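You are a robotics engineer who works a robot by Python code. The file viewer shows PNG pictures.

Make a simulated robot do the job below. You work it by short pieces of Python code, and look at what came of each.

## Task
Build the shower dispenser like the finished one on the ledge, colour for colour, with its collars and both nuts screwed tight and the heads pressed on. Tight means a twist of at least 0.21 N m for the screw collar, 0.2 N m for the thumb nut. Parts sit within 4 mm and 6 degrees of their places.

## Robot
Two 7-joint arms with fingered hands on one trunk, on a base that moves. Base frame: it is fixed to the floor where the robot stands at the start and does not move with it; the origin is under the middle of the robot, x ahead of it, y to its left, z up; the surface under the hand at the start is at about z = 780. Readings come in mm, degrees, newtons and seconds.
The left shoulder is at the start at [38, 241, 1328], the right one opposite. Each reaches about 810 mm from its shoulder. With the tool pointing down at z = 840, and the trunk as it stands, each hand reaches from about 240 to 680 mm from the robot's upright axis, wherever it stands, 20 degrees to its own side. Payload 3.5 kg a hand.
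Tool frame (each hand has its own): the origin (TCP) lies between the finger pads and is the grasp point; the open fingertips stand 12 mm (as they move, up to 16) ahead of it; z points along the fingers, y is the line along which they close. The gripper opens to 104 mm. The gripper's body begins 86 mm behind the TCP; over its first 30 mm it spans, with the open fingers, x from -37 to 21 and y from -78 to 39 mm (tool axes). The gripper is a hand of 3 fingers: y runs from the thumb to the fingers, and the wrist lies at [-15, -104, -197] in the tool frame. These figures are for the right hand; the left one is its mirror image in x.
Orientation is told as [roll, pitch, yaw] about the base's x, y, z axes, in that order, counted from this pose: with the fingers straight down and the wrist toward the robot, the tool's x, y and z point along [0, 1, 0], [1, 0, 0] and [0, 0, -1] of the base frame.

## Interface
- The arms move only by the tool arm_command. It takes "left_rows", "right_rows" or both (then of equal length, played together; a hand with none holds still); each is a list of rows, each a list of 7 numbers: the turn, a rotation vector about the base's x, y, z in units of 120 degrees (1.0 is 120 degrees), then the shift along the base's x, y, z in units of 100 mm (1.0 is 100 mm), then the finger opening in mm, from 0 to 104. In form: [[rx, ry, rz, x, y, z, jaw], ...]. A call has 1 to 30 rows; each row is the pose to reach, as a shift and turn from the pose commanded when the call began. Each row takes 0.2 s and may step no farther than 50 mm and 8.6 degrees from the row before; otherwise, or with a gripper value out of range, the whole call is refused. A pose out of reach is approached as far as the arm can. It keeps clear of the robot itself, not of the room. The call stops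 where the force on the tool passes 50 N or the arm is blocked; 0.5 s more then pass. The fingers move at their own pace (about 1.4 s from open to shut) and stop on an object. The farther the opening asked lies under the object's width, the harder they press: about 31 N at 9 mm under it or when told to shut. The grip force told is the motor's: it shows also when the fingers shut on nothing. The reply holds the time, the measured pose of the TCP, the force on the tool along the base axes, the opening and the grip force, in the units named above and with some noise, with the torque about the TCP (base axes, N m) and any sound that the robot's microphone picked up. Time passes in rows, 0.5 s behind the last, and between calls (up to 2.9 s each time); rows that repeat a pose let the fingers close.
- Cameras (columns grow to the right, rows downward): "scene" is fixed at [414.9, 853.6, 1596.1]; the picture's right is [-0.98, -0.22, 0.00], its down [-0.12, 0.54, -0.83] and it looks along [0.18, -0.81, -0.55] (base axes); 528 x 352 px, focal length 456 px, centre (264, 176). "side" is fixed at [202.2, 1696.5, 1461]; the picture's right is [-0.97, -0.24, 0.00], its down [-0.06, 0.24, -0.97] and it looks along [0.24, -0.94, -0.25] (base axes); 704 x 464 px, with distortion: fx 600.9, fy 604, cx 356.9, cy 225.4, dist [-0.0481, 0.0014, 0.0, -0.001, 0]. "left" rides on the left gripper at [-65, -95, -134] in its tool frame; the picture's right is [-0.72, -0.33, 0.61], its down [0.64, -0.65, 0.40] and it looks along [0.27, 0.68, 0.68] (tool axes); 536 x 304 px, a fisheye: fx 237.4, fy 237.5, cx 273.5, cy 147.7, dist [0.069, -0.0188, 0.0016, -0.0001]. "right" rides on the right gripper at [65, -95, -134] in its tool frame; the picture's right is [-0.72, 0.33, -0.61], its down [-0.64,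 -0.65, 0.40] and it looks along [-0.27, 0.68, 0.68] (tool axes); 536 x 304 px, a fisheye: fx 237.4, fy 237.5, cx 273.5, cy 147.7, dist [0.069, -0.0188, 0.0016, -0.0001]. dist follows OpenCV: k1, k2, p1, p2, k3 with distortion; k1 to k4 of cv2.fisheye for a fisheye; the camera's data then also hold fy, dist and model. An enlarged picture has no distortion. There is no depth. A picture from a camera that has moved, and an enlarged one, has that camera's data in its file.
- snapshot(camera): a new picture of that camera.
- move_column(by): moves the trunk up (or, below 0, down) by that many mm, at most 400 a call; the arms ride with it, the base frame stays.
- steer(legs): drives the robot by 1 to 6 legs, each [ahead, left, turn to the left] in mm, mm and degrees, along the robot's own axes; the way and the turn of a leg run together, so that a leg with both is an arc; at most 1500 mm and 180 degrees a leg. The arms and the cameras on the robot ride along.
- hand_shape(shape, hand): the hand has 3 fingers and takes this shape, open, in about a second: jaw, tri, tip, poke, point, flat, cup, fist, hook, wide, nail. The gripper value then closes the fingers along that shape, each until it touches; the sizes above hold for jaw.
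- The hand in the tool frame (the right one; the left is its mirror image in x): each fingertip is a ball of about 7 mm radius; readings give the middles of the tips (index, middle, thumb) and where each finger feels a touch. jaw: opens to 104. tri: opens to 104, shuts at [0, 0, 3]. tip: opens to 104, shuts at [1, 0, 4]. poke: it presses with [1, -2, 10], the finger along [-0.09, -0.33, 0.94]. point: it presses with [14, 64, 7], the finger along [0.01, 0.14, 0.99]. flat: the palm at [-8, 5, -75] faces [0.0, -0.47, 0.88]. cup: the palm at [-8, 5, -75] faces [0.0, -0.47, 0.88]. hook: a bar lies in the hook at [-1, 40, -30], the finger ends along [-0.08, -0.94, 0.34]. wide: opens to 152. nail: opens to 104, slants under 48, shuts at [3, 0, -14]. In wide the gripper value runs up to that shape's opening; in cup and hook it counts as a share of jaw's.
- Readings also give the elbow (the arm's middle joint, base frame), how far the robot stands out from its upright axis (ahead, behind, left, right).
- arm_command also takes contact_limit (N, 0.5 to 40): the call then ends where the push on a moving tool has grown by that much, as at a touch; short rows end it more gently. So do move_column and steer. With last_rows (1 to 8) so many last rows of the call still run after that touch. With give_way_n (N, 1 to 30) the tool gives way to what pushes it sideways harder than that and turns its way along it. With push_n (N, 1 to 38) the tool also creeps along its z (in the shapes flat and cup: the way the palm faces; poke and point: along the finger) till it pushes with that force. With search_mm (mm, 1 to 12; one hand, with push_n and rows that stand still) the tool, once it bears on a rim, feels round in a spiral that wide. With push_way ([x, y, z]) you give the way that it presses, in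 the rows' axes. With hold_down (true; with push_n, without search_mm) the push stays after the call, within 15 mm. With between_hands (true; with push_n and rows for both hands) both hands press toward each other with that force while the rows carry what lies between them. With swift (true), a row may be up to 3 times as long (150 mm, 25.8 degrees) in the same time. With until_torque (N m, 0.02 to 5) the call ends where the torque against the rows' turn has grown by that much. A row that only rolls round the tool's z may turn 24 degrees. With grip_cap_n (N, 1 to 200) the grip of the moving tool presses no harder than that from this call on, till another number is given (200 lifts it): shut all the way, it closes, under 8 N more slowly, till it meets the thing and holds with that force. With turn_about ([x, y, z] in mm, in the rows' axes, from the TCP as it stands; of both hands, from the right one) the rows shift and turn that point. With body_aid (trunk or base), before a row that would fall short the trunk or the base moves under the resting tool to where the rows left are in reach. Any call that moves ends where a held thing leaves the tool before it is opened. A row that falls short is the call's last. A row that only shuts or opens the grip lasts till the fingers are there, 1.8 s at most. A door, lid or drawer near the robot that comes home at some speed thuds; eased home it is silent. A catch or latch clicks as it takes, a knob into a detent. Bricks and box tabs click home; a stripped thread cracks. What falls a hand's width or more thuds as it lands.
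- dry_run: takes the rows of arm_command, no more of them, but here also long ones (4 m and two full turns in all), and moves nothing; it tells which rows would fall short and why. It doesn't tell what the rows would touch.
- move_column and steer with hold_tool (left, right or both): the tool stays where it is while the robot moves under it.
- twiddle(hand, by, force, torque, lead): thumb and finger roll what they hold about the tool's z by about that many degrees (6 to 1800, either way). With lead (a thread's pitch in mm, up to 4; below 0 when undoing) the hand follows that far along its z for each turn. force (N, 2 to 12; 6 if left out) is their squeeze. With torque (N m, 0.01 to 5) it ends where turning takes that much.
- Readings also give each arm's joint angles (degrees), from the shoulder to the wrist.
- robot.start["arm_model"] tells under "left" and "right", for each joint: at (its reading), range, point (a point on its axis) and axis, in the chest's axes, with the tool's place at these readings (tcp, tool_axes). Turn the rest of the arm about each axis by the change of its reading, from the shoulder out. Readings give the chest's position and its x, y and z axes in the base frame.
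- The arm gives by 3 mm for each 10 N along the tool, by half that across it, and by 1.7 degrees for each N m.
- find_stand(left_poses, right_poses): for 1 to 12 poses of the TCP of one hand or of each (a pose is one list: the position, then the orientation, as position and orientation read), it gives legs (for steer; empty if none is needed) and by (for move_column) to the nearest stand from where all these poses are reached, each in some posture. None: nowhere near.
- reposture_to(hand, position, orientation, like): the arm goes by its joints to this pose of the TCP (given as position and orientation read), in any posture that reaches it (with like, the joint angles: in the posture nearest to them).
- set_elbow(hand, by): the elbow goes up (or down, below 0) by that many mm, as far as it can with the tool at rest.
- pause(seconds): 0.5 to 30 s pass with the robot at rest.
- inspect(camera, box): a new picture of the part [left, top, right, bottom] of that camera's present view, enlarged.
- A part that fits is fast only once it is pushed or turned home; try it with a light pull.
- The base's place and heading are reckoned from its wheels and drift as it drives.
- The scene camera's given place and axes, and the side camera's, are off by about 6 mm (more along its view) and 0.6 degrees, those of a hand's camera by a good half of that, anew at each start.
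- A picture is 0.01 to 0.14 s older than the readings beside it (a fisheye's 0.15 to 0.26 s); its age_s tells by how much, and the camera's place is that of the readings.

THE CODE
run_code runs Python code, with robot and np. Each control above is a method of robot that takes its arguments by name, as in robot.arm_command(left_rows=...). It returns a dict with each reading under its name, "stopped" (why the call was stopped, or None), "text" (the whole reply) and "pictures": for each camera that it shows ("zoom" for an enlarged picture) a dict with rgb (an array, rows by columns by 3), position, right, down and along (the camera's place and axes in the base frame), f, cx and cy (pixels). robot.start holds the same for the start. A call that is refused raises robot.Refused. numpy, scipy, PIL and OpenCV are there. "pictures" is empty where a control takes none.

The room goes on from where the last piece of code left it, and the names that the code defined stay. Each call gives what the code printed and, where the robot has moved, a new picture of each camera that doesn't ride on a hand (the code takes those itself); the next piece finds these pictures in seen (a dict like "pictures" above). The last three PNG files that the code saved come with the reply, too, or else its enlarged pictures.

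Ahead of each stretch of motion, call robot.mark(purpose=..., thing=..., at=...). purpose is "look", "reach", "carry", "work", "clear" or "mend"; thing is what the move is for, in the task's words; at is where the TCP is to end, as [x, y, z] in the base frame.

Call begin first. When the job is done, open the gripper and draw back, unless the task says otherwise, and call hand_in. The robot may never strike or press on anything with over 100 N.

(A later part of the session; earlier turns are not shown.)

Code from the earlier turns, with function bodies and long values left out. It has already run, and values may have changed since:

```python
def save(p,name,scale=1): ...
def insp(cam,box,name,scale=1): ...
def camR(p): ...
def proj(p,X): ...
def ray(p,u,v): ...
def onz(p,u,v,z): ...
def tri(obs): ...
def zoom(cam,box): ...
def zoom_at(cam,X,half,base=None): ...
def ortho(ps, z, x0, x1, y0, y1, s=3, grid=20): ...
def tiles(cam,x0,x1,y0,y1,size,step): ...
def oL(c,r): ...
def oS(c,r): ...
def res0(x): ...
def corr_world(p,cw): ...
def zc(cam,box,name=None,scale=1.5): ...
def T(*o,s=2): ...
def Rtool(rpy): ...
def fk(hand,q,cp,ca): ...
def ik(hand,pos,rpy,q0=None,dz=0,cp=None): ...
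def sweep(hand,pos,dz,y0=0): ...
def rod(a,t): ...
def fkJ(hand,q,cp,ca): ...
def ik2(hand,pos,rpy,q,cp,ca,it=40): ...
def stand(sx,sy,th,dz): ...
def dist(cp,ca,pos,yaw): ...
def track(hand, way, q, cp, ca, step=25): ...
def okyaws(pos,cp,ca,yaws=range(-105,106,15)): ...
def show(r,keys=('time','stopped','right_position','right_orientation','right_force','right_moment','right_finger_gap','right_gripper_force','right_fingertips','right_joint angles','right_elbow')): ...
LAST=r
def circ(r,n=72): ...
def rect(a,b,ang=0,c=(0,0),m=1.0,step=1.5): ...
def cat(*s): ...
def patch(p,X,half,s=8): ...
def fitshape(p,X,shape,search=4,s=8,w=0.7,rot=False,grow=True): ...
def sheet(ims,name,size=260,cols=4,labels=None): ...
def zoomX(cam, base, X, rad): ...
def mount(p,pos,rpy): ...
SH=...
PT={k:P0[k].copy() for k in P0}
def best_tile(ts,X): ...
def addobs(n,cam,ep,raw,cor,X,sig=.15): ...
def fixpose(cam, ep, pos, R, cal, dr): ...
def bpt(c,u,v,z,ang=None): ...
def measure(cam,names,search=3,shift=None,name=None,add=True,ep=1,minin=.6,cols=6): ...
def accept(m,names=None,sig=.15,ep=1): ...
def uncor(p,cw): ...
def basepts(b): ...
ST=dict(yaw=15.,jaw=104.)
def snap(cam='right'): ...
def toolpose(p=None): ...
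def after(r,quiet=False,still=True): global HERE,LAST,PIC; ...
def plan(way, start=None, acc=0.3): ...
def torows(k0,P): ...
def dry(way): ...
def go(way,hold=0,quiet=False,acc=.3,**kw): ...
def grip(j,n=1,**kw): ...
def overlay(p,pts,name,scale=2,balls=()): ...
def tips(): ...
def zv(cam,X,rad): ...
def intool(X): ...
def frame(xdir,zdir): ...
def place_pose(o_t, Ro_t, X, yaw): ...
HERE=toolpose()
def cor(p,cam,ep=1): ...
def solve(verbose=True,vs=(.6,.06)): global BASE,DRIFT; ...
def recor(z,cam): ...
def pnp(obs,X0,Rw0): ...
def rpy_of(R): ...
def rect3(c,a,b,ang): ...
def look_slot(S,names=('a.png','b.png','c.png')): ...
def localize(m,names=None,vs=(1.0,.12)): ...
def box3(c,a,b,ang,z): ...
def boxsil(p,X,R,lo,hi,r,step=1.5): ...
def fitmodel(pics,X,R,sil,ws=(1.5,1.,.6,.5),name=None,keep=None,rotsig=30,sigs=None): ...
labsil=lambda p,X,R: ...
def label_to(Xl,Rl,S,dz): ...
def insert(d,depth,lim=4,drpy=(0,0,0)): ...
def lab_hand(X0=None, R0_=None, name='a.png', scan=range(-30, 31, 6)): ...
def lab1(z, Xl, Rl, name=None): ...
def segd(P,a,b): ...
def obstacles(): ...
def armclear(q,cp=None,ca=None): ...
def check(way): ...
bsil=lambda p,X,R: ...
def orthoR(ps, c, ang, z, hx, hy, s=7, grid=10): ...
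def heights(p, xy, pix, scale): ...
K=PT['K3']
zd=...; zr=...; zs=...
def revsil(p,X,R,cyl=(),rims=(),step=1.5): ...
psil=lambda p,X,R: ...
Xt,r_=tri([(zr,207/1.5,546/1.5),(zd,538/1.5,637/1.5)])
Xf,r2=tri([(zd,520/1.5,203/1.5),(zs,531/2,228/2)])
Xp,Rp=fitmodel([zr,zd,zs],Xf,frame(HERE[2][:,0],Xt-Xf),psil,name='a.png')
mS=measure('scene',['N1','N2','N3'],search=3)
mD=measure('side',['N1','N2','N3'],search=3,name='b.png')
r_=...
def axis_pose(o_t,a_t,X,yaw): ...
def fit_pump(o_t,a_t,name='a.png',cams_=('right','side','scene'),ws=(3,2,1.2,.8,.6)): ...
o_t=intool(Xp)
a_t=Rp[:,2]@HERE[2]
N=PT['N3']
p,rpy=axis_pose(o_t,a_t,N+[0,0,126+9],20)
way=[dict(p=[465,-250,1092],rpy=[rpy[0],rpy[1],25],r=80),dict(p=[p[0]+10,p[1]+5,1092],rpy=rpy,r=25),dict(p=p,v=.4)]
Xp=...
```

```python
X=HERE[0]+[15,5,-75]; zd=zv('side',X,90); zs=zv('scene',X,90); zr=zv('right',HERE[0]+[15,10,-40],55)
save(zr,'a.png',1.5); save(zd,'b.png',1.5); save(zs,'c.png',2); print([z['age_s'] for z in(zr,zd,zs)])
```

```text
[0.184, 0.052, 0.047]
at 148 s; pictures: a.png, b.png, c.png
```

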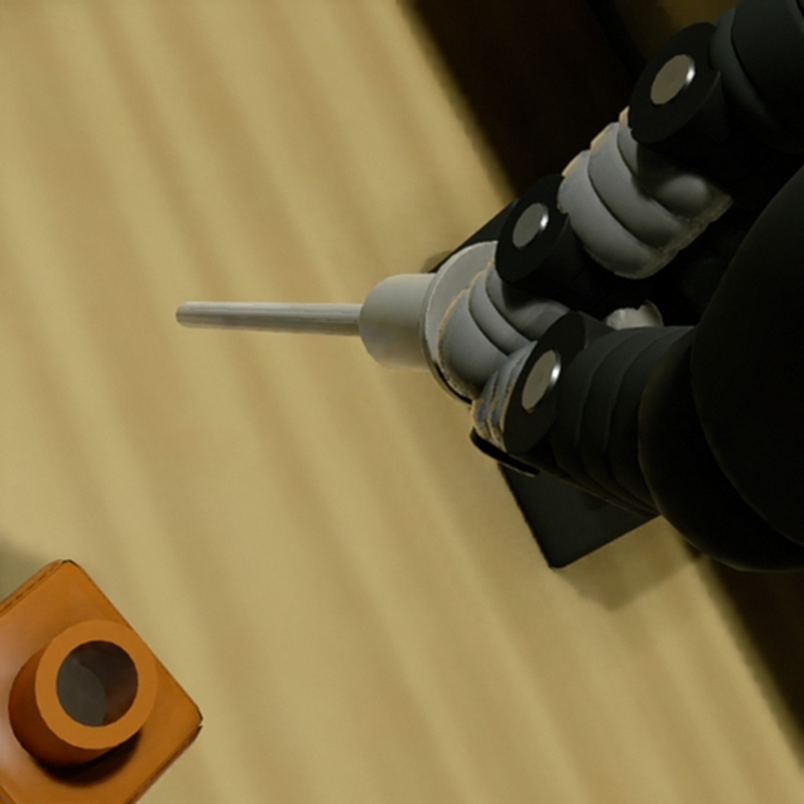

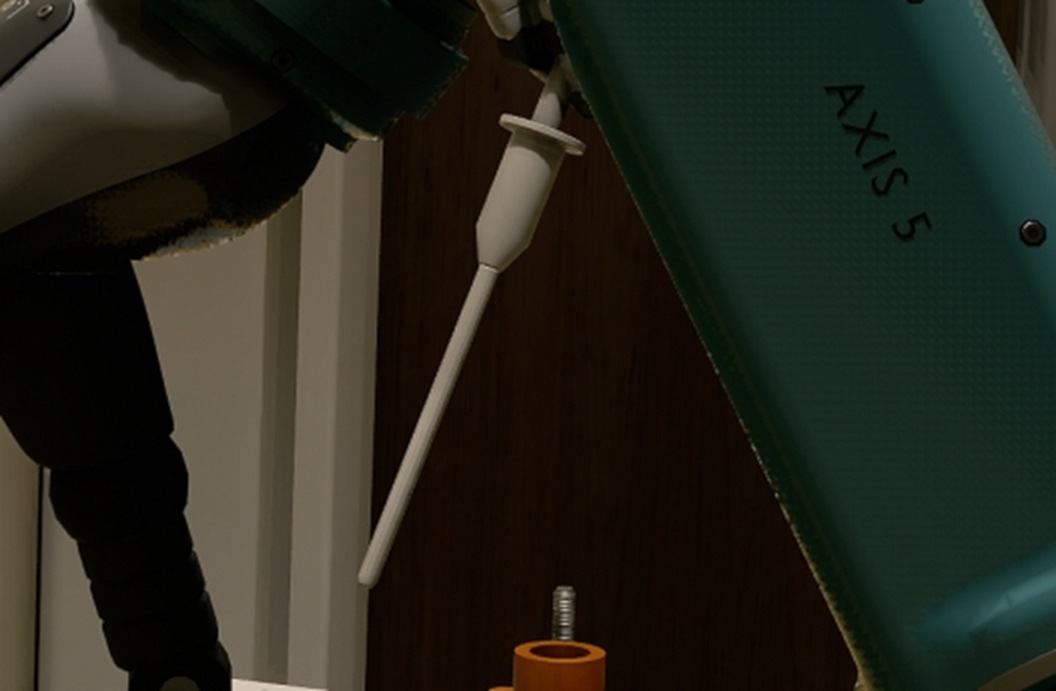

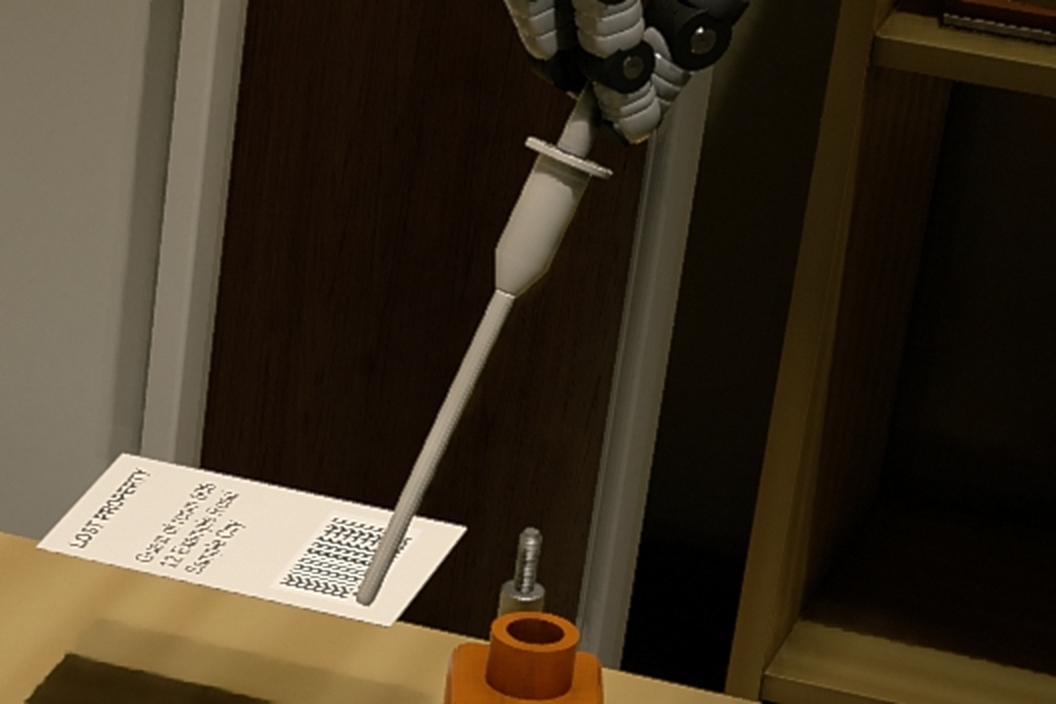

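```python
Xt,r_=tri([(zd,368/1.5,580/1.5),(zs,367/2,596/2)]); print('tip fixed cams',Xt-N,r_)
Xt2,r_=tri([(zd,368/1.5,580/1.5),(zs,367/2,596/2),(zr,188/1.5,315/1.5)]); print('with hand cam',Xt2-N,r_)
Xf,r2=tri([(zd,542/1.5,132/1.5),(zs,570/2,156/2)]); print(Xf-N,r2)
Xp,Rp=fitmodel([zr,zd,zs],Xf,frame(HERE[2][:,0],Xt2-Xf),psil,name='a.png'); ap=Rp[:,2]
print('in tool',intool(Xp),ap@HERE[2],np.degrees(np.arccos(-ap[2])),'tip',Xp+126*ap-N)
for t in(-32,-25,-20,-15): print(t,intool(Xp+t*ap))
```

```text
tip fixed cams [45.89 43.88 27.06] [0.2 0.2]
with hand cam [45.99 46.05 28.  ] [0.5 0.4 0.5]
[  9.     8.43 139.33] [0.2 0.2]
inliers [(115, 126), (131, 140), (145, 151)]
in tool [ 3.26 13.22 18.65] [0.13 0.3  0.94] 25.753791777946983 tip [46.67 47.53 26.24]
-32 [ -0.92   3.58 -11.58]
-25 [-0.01  5.69 -4.97]
-20 [ 0.65  7.2  -0.24]
-15 [1.3  8.7  4.48]
at 148 s; pictures: a.png
```

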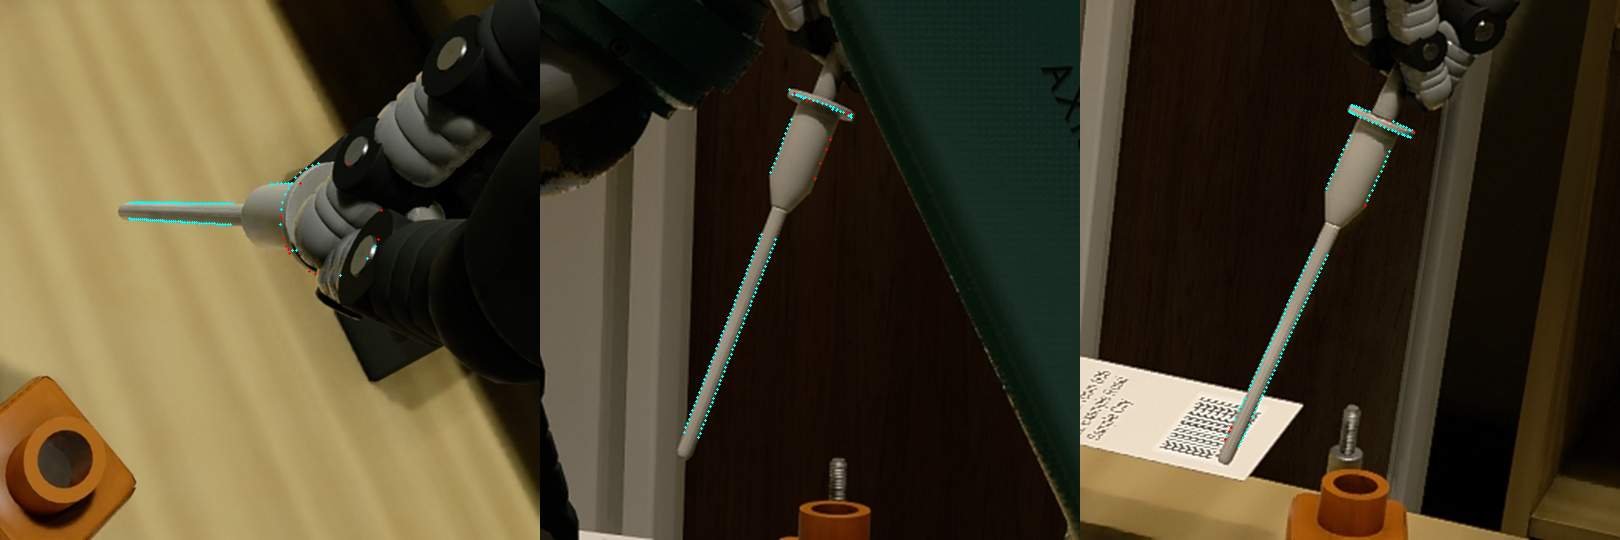

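```python
o_t=intool(Xp); a_t=ap@HERE[2]
robot.mark(purpose='mend',thing='pump',at=[N[0],N[1],1080])
p,rpy=axis_pose(o_t,a_t,N+[0,0,126+8],20); print(p,rpy)
way=[dict(p=p,rpy=rpy,v=.5)]
if check(way+[dict(d=[0,0,-134])]):
    go(way,hold=2,acc=.12)
    m=measure('right',['T1','N1','N2','N3','cC','n2'],search=3,name='b.png'); tp,Rt=localize(m,[n for n in m if m[n]['inl']>.7])
    Xp,ap=fit_pump(o_t,a_t); print('flange',Xp-N,'axis',ap,'tip',Xp+126*ap-N)
```

```text
[ 375.18 -492.56 1080.42] [-7.87 17.53 18.78]
12 rows; arm clearance 191, lowest elbow 1160; every row is in reach
t 150.5 stopped: None | pos [ 374.29 -491.17 1080.01] rpy [-7.94 17.45 18.58] read [374.5, -492.2, 1079.7] F [-0.7, -0.3, 0.6] M [0.01, 0.02, 0.01] gap 0.2 grip 7.7
    right_mean force: [0.14, 0.15, -0.52] | right_fingertips: [[8.9, 2.0, 3.2], [-9.2, 1.1, 2.7], [-0.5, -1.1, 1.4]] | right_touch: [[3.3, 4.0, -0.6], [-3.5, 6.2, -1.2], -] | right_joint angles: [-35.8, 51.9, 71.2, 93.7, 67.2, -94.9, -41.1] | right joints allow a turn about the tool's z of: [100.0, -140.0]
right T1 0.80 g-0.54 a0.0 [ 0.62 -0.21  0.  ]
right N1 1.00 g0.03 a0.0 [ 0.99 -0.13  0.  ]
right N2 1.00 g0.05 a-0.0 [ 1.27 -0.65  0.  ]
right N3 0.87 g0.04 a0.0 [ 1.43 -0.52  0.  ]
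right cC 0.89 g-0.09 a0.0 [0.35 0.45 0.  ]
right n2 0.81 g0.05 a0.0 [ 0.47 -0.07  0.  ]
true TCP minus told [-0.99  0.62 -0.67] turn [-0.05  0.08 -0.19] res 0.210169594106147
inliers [(100, 113), (144, 148), (140, 150)]
flange [ -0.01   1.65 133.08] axis [ 0.02  0.02 -1.  ] tip [2.43 4.03 7.12]
at 151 s; pictures: scene, side, b.png, a.png
```

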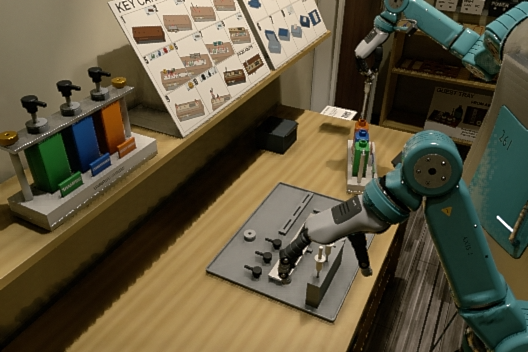

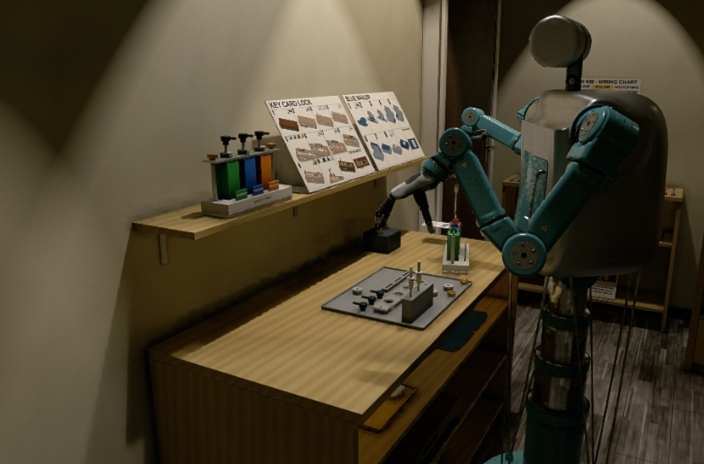

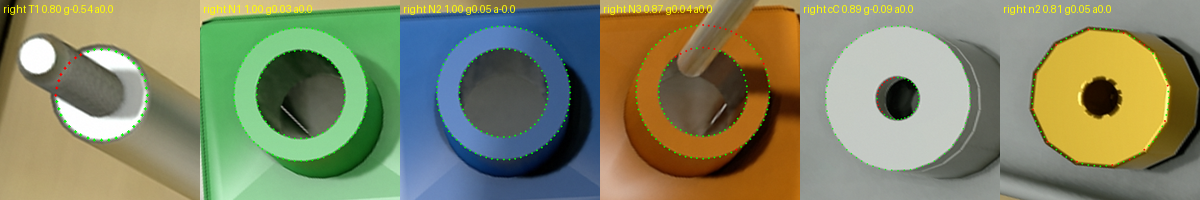

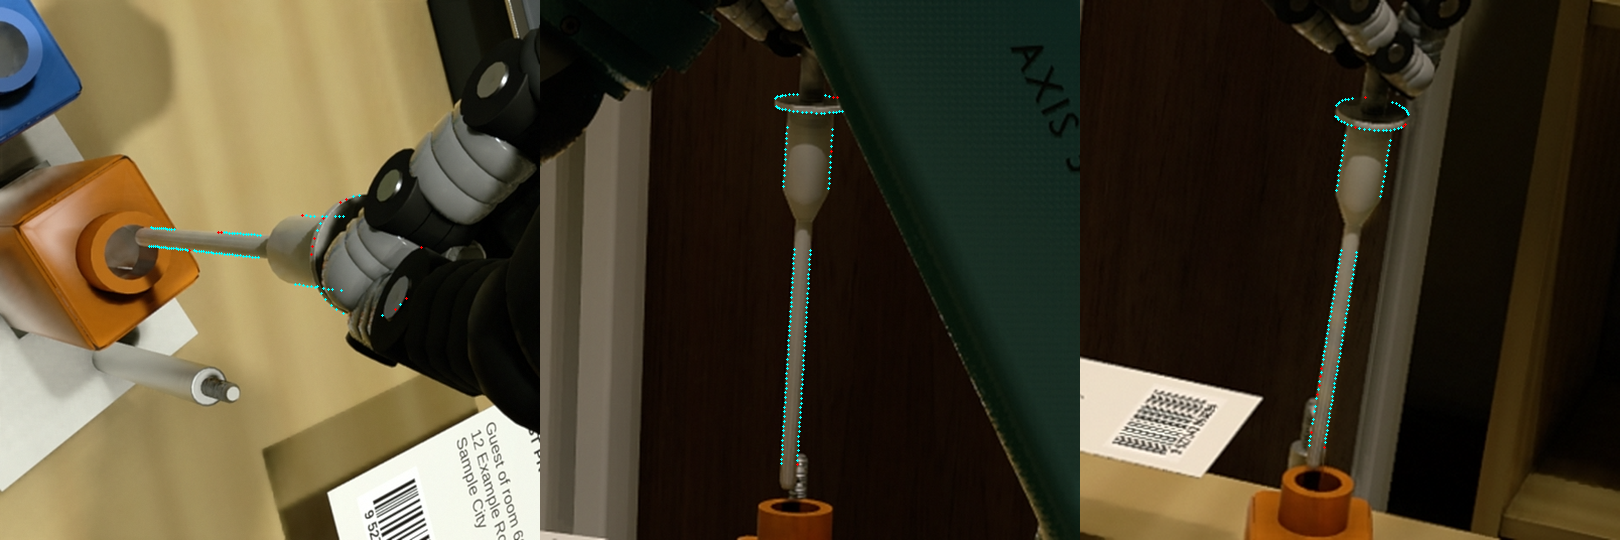

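```python
def pump_in(Xp,ap,N,yaw):
    o=intool(Xp); a=ap@HERE[2]; p,rpy=axis_pose(o,a,N+[0,0,128],yaw)
    go([dict(p=p,rpy=rpy,v=.1),dict(p=p-[0,0,84],v=.4)],quiet=True)
    go([dict(d=[0,0,-47],v=.11)],contact_limit=3)
    return o,a
robot.mark(purpose='carry',thing='pump',at=[N[0],N[1],946])
o_t,a_t=pump_in(Xp,ap,N,20)
print('flange would be at',HERE[0]+HERE[2]@o_t-N)
save(zv('scene',N+[0,0,10],50),'a.png',2); save(zv('right',N+[0,0,10],40),'b.png',1.5); save(zv('side',N+[0,0,10],50),'c.png',1.5)
```

```text
t 155.3 stopped: stopped in row 10 (right hand): the force on the tool changed by as much as was asked; the commanded pose now lies on the row's line, as far along as the tool got | pos [ 374.73 -493.51  946.87] rpy [-8.69 18.77 18.71] read [374.8, -493.4, 947.9] F [0.1, -1.0, 0.2] M [0.01, -0.03, 0.01] gap 0.2 grip 8.1
    right_fingertips: [[8.5, 1.7, 3.0], [-9.2, 1.1, 2.7], [-0.5, -1.1, 1.4]] | right_touch: [[4.9, 4.3, -1.2], [-3.4, 5.4, -0.9], -] | right_joint angles: [-30.8, 45.1, 53.8, 84.5, 60.6, -77.1, -48.0] | right joints allow a turn about the tool's z of: [220.0, -80.0] | stopped in row 10 (right hand): the force on the tool changed by as much as was asked; the commanded pose now lies on the row's line, as far along as the tool got
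flange would be at [ 0.02 -1.07 -0.25]
at 155 s; pictures: scene, side, a.png, b.png, c.png
```

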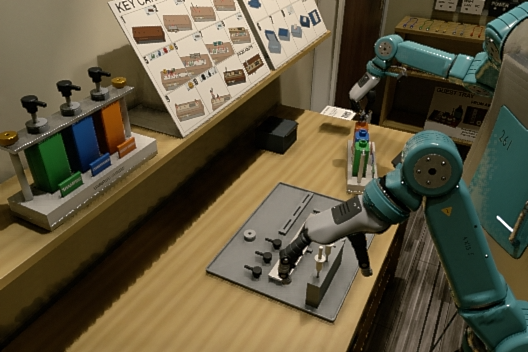

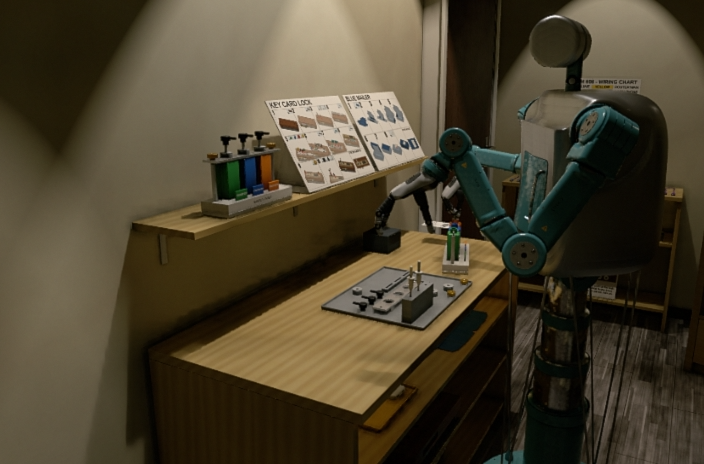

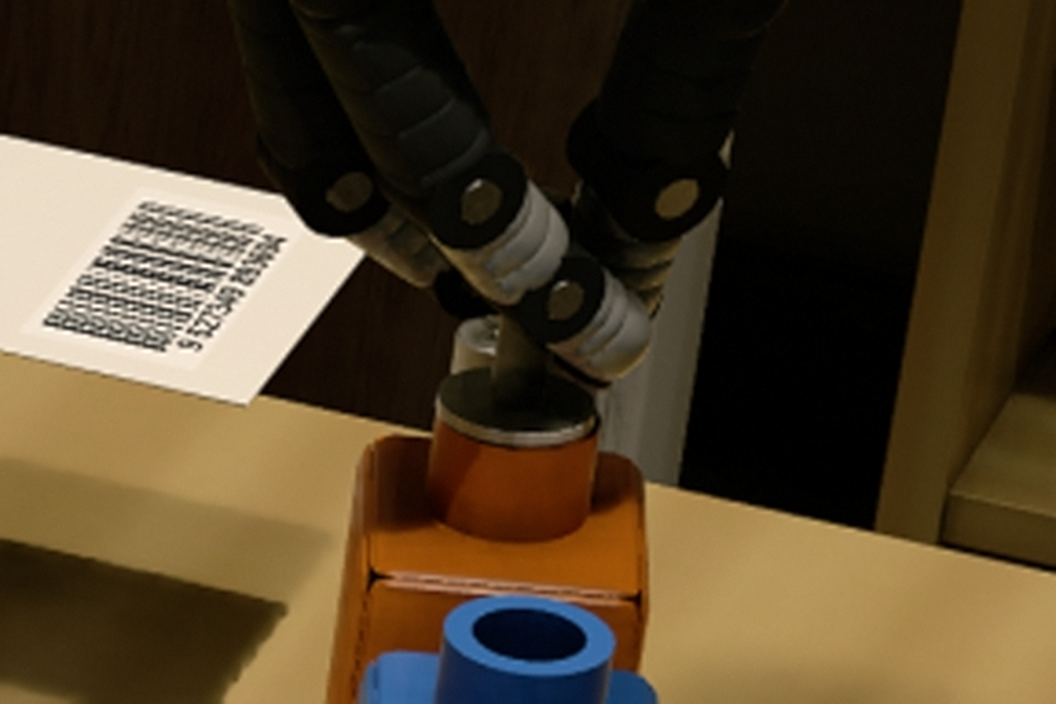

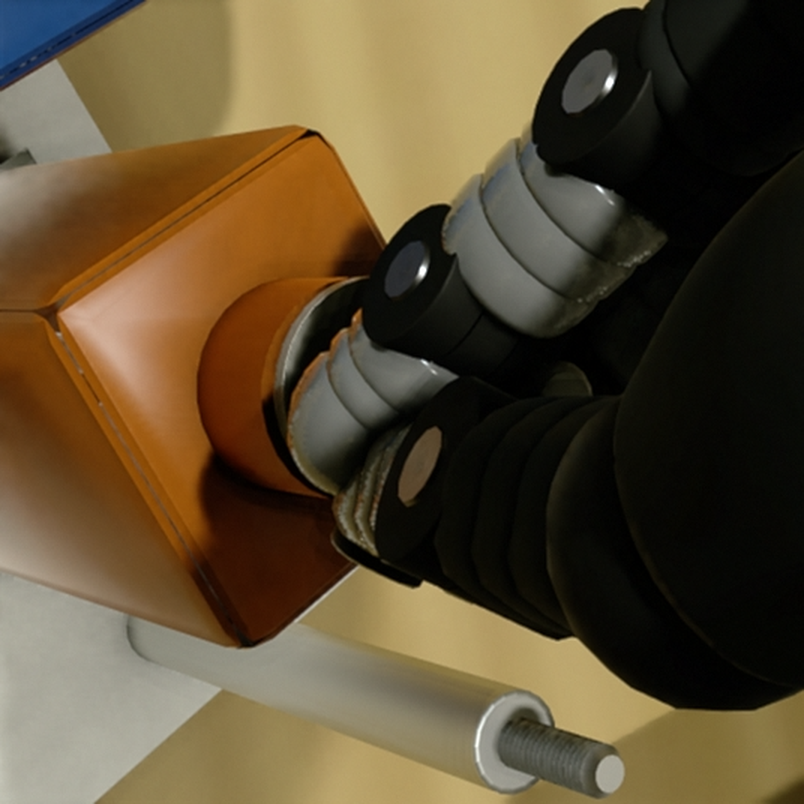

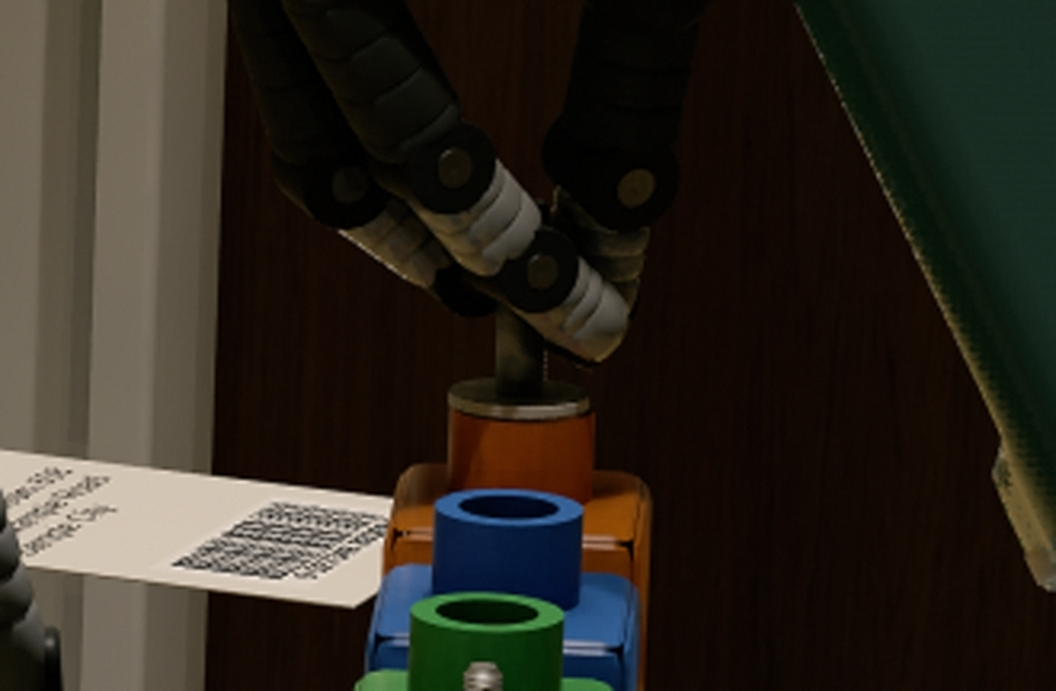

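```python
robot.mark(purpose='clear',thing='pump',at=[HERE[0][0],HERE[0][1],985])
r=robot.arm_command(right_rows=[[0,0,0,0,0,0,j] for j in(6,12,18,24,24)]); ST['jaw']=24.; after(r)
save(zv('scene',N+[0,0,0],60),'a.png',2); save(zv('side',N+[0,0,0],60),'c.png',1.5)
```

```text
t 157.6 stopped: None | pos [ 374.51 -494.44  949.35] rpy [-8.82 18.67 18.57] read [375.3, -493.5, 949.0] F [-1.0, -1.7, 6.3] M [0.04, -0.1, 0.0] gap 24.9 grip 0.0
    right_mean force: [-0.95, -0.49, 2.71] | right_fingertips: [[8.7, 18.9, 4.0], [-8.8, 20.8, 4.3], [0.3, -19.8, 3.5]] | right_touch: [[7.7, 20.4, 8.6], [-3.5, 26.7, -0.4], -] | right_joint angles: [-30.8, 45.2, 54.1, 84.6, 60.7, -77.3, -48.0] | right joints allow a turn about the tool's z of: [220.0, -80.0]
at 158 s; pictures: scene, side, a.png, c.png
```

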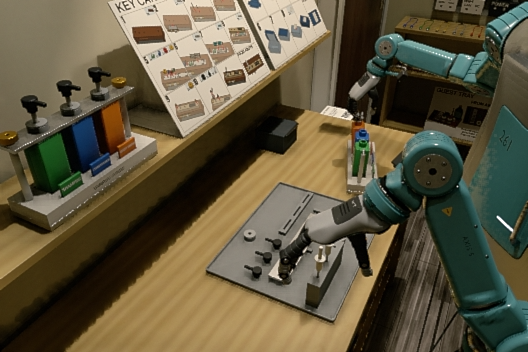

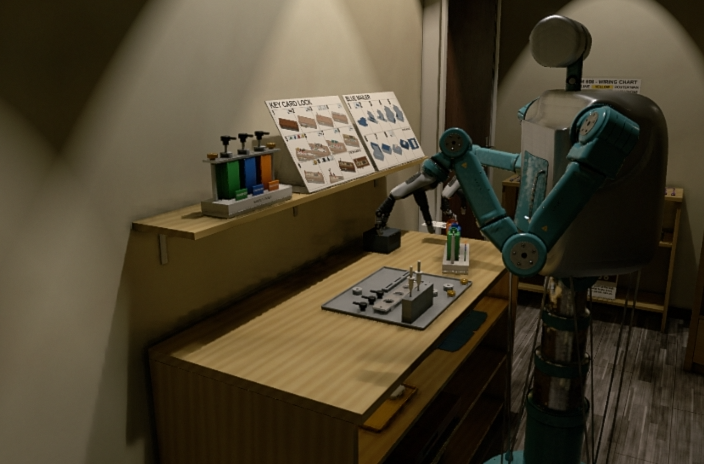

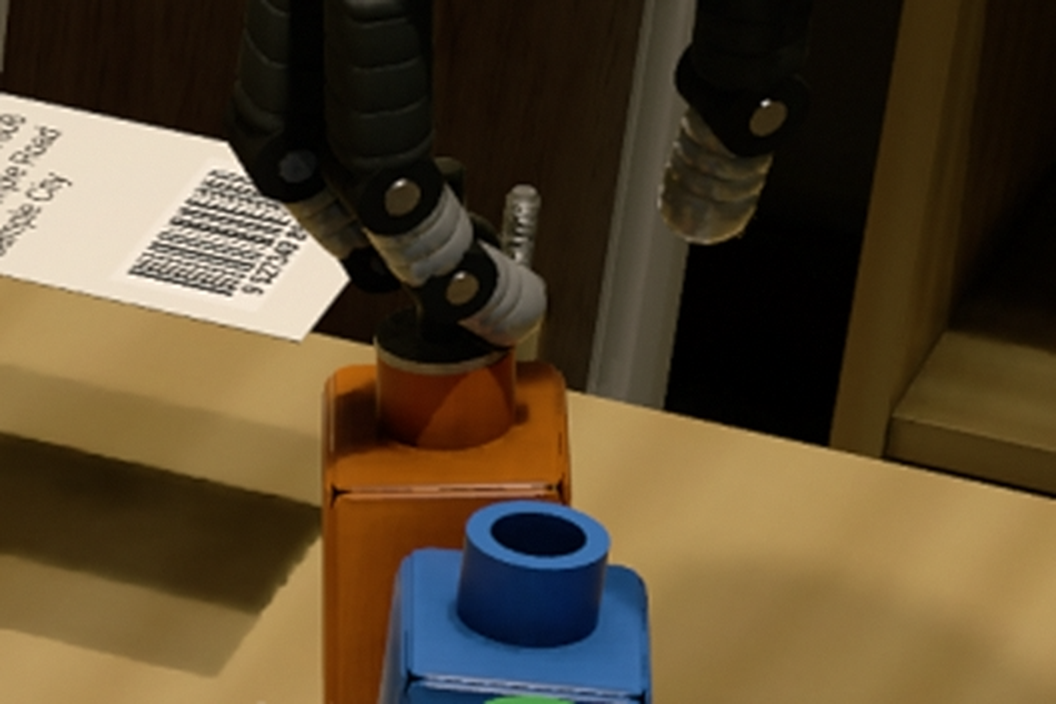

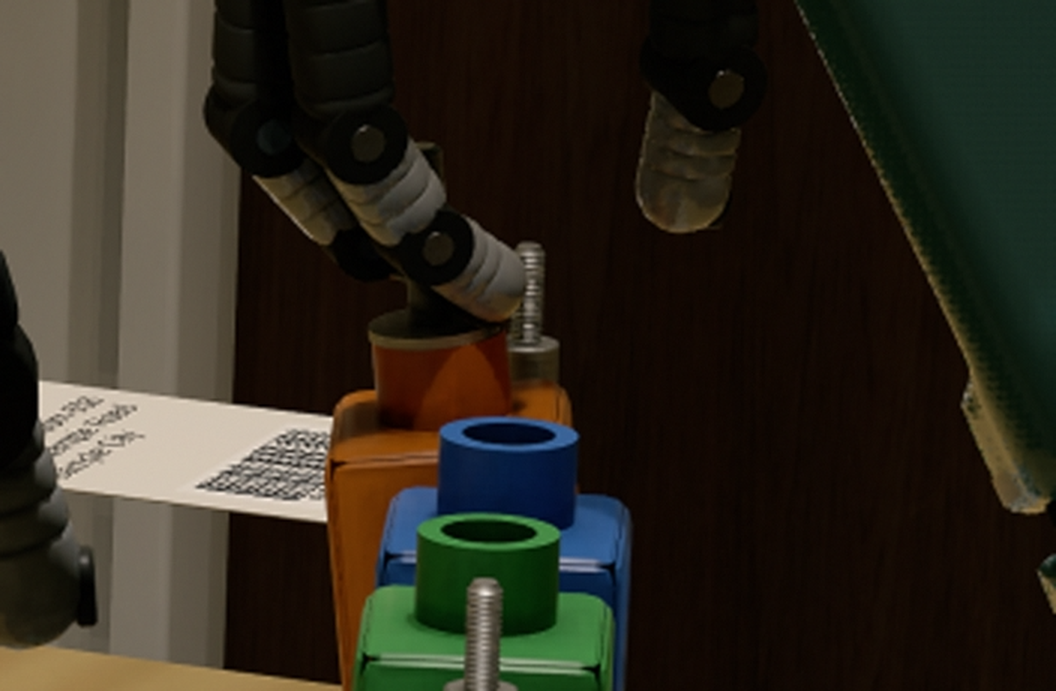

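```python
robot.mark(purpose='mend',thing='pump',at=[384,-490,952])
dh=np.array([np.cos(np.radians(19)),np.sin(np.radians(19)),0])
go([dict(d=7*dh+[0,0,2],v=.03)],hold=2,contact_limit=4)
save(zv('scene',N+[0,0,-50],110),'a.png',2); save(zv('side',N+[0,0,-50],100),'c.png',1.5)
```

```text
t 159.5 stopped: None | pos [ 379.9  -489.55  950.65] rpy [-8.55 18.69 18.79] read [379.8, -489.6, 950.8] F [-3.3, -0.8, 6.3] M [0.05, -0.02, 0.01] gap 23.0 grip 0.1
    right_mean force: [-3.62, -0.87, 5.17] | right_fingertips: [[8.9, 20.5, 4.5], [-9.9, 18.5, 4.0], [0.3, -19.8, 3.5]] | right_touch: [[8.8, 20.5, 9.4], [-3.2, 22.7, 0.1], -] | right_joint angles: [-30.2, 45.7, 53.2, 84.7, 60.5, -77.6, -47.2] | right joints allow a turn about the tool's z of: [210.0, -80.0]
at 160 s; pictures: scene, side, a.png, c.png
```

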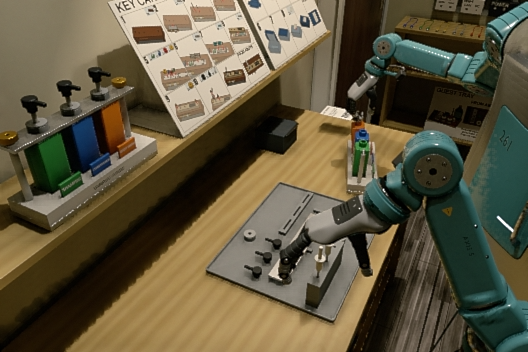

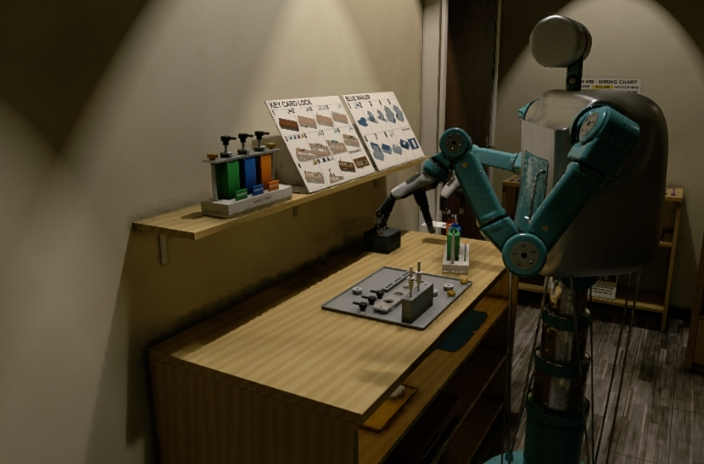

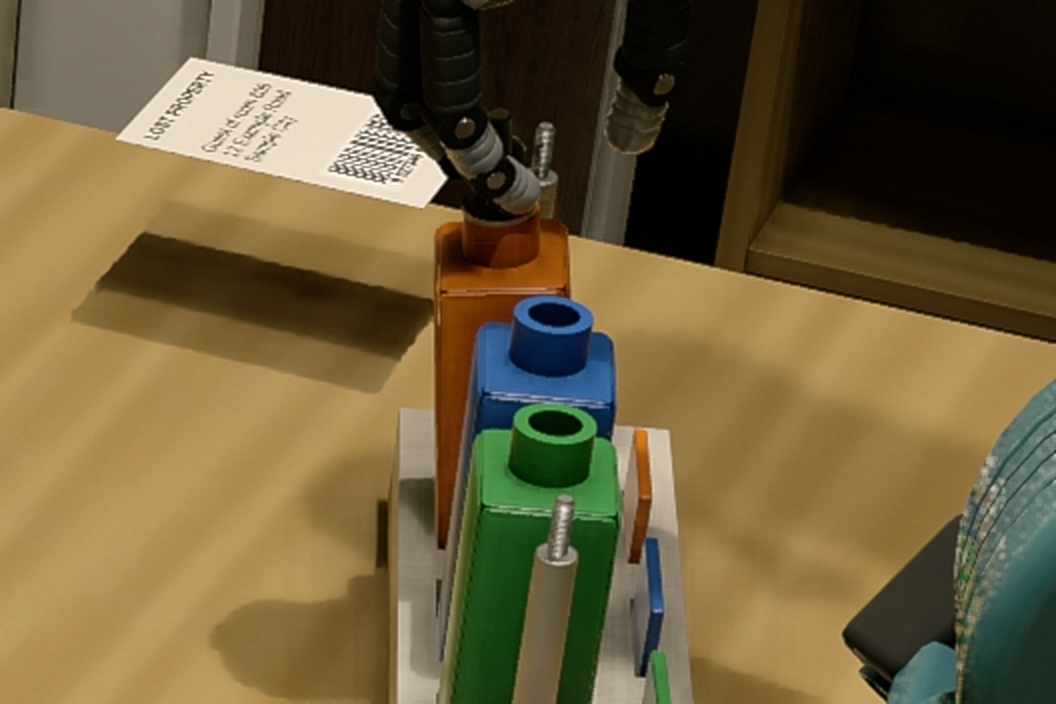

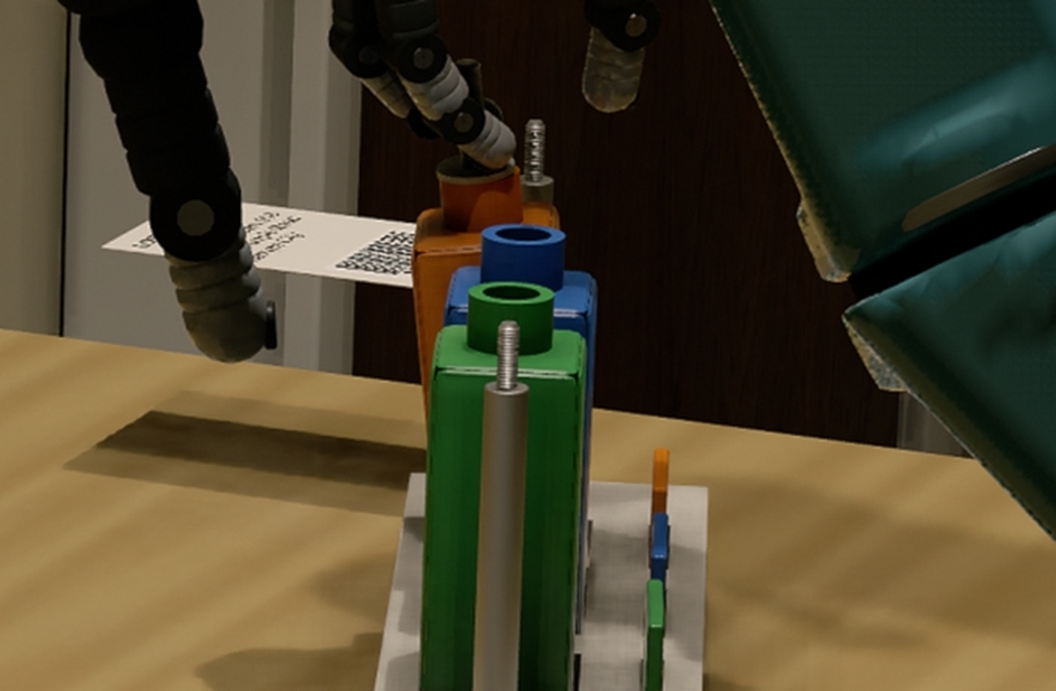

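```python
go([dict(d=7*dh+[0,0,3],v=.03)],hold=2,contact_limit=4)
save(zv('scene',N+[0,0,-30],80),'a.png',2); save(zv('side',N+[0,0,-50],100),'c.png',1.5)
```

```text
t 161.7 stopped: None | pos [ 387.6  -488.88  952.29] rpy [-8.75 18.81 18.75] read [388.6, -488.2, 950.3] F [-0.1, 0.1, 0.6] M [0.0, -0.01, -0.03] gap 24.6 grip 0.1
    right_mean force: [-0.13, 0.17, 0.23] | right_fingertips: [[8.9, 20.5, 4.5], [-8.0, 19.1, 3.4], [0.3, -19.8, 3.5]] | right_joint angles: [-29.2, 46.6, 52.2, 84.2, 60.3, -77.5, -46.4] | right joints allow a turn about the tool's z of: [210.0, -80.0]
at 162 s; pictures: scene, side, a.png, c.png
```

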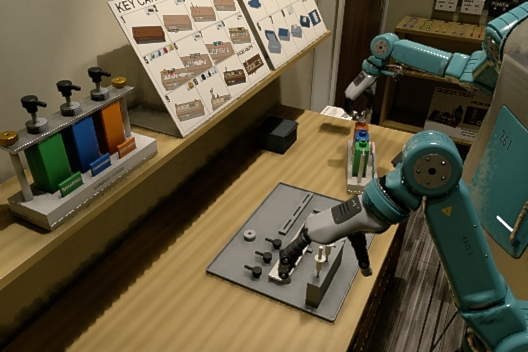

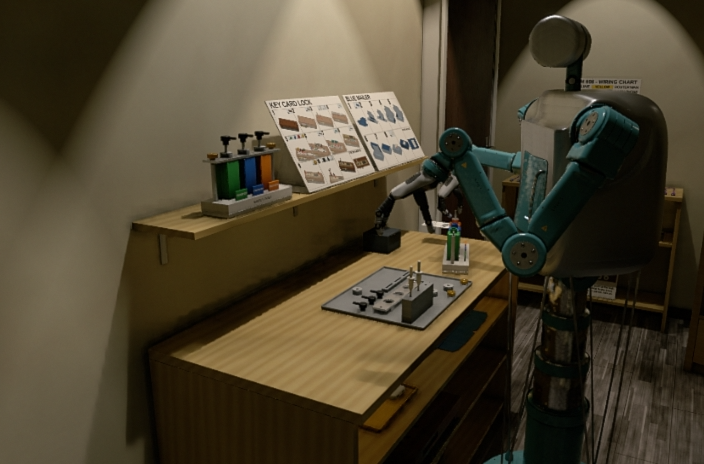

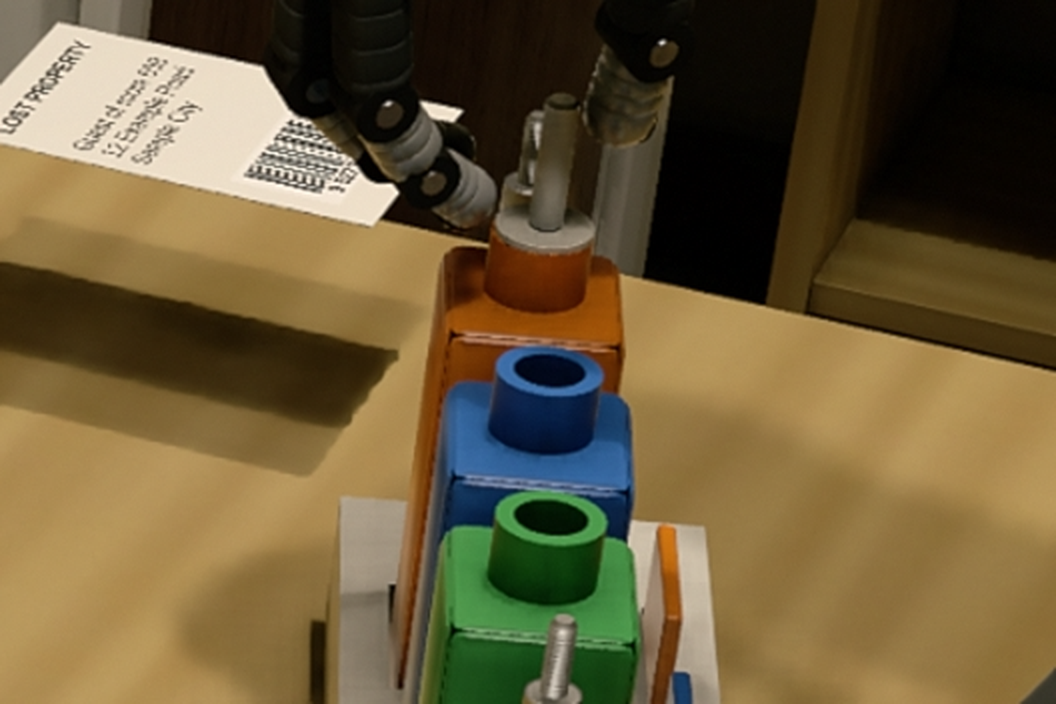

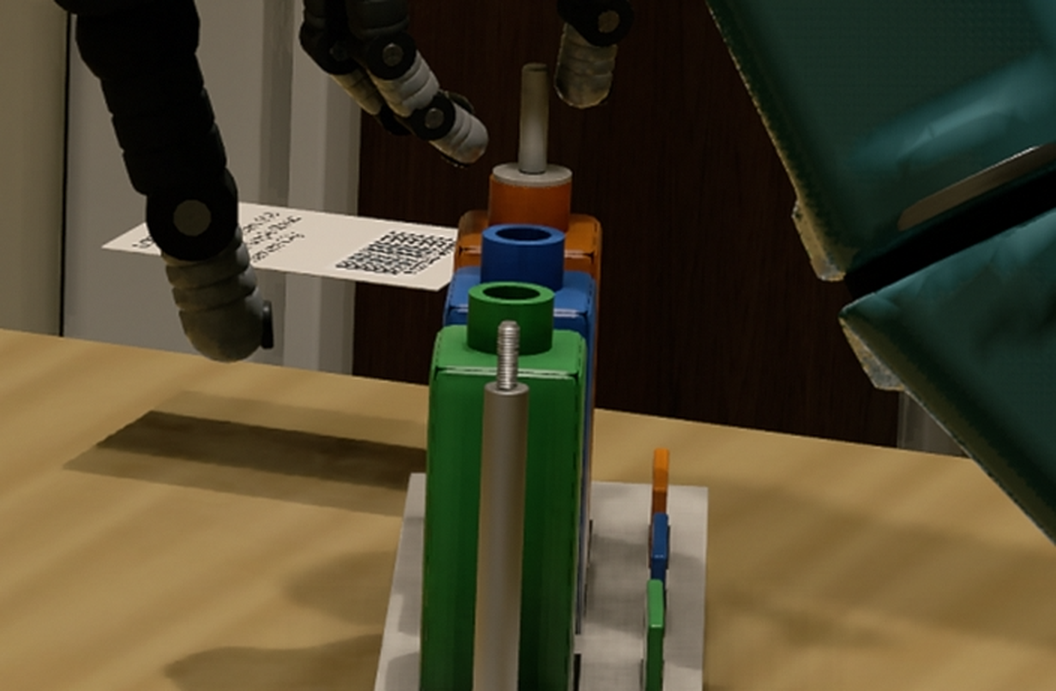

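```python
Pp=PT['f2']; PUMPS='12'; TOPZ=958
robot.mark(purpose='reach',thing='pump',at=[Pp[0],Pp[1],930])
way=[dict(d=[-2,0,45],jaw=34,v=.5,r=15),dict(p=[470,-230,1010],yaw=25,jaw=70,r=70),dict(p=[Pp[0]+3,Pp[1]-8,990],yaw=30,jaw=100)]
if check(way):
    go(way,quiet=True); after(robot.hand_shape(shape='tip',hand='right'),quiet=True); ST['jaw']=104.
    go([dict(p=[Pp[0],Pp[1],965],jaw=28)],hold=5); print(LAST['right_elbow'])
    m=measure('right',['PL','H1','f2','f1'],search=3,name='c.png'); tp,Rt=localize(m,[n for n in m if m[n]['inl']>.6]); print(tp)
```

```text
17 rows; arm clearance 171, lowest elbow 1042; every row is in reach
t 174.7 stopped: None | pos [432.11  88.23 965.7 ] rpy [-0.04  0.3  29.72] read [432.9, 88.9, 964.9] F [-0.3, 0.3, -0.3] M [0.01, 0.01, 0.01] gap 27.6 grip 0.0
    right_mean force: [0.02, 0.13, -0.15] | right_fingertips: [[1.4, 20.3, 4.4], [-8.2, -3.9, -46.5], [0.1, -21.3, 2.1]] | right_joint angles: [5.2, 14.2, -24.4, 126.8, 5.4, -86.8, 15.9] | right joints allow a turn about the tool's z of: [40.0, -230.0]
[178.9, -156.8, 1038.0]
right PL 0.92 g-0.04 a0.0 [-0.51 -0.38  0.  ]
right H1 0.26 g-0.23 a0.0 [-0.07  0.22  0.  ]
right f2 0.69 g0.04 a0.0 [-0.65 -0.37  0.  ]
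right f1 0.88 g-0.05 a0.0 [-0.86 -0.24  0.  ]
true TCP minus told [ 0.85  0.26 -0.24] turn [ 0.05  0.04 -0.03] res 0.10914662430293733
[432.96  88.49 965.46]
at 175 s; pictures: scene, side, c.png
```

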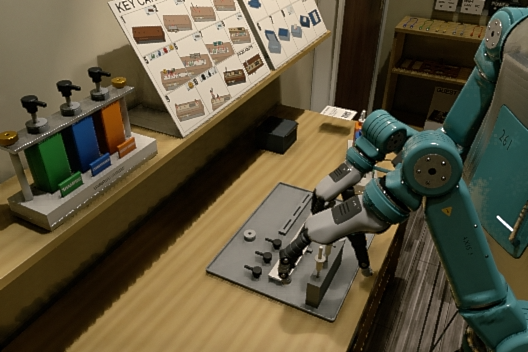

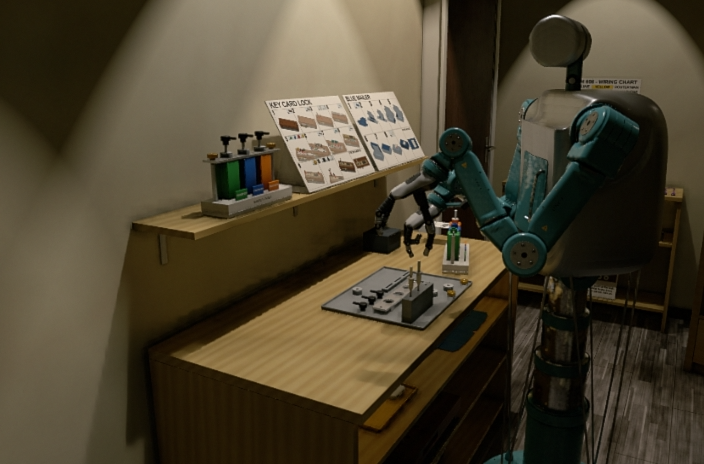

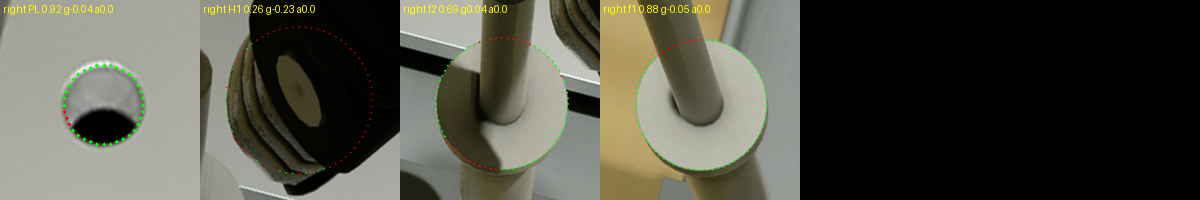

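```python
def down_to(Xgoal,tp,yaw,ot=(.7,0,0),v=.25):
    p=HERE[0]+(np.array(Xgoal)-Rtool([0,0,yaw])@np.array(ot,float)-tp)
    return go([dict(p=[p[0],p[1],p[2]+14],yaw=yaw,v=.35,r=5),dict(p=p,v=v)],hold=1,quiet=True)
down_to([Pp[0],Pp[1],930.5],tp,30)
m=measure('right',['PL','f2','f1'],search=3); tp,Rt=localize(m,[n for n in m if m[n]['inl']>.6]); e=(Pp-tp)@Rt; print('stem in tool',e)
if abs(e[0]-.7)<1.6:
    grip(0,4,grip_cap_n=5)
save(zv('right',HERE[0]-[0,0,15],40),'a.png',1.5); save(zv('side',HERE[0]-[0,0,25],60),'b.png',1.5)
```

```text
right PL 0.92 g-0.02 a-0.0 [0.86 0.54 0.  ]
right f2 0.43 g-0.02 a0.0 [0.59 0.49 0.  ]
right f1 0.88 g-0.05 a0.0 [0.39 0.55 0.  ]
true TCP minus told [-0.22 -0.47 -0.28] turn [-0.01  0.1  -0.03] res 0.056313816319402576
stem in tool [ 0.54  0.74 21.4 ]
t 178.2 stopped: None | pos [430.99  89.13 929.81] rpy [ 0.    0.27 30.22] read [431.1, 89.1, 930.3] F [0.2, -0.8, 0.1] M [0.01, 0.01, -0.01] gap 4.5 grip 4.9
    right_mean force: [0.01, -0.1, 0.19] | right_fingertips: [[1.1, 8.0, 3.6], [-8.5, -3.1, -55.0], [-0.6, -9.8, 3.1]] | right_touch: [[2.0, 5.0, 3.3], -, [2.1, -3.7, 3.0]] | right_joint angles: [2.0, 14.9, -25.2, 122.3, 4.3, -79.0, 15.7] | right joints allow a turn about the tool's z of: [30.0, -230.0]
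at 178 s; pictures: scene, side, a.png, b.png
```

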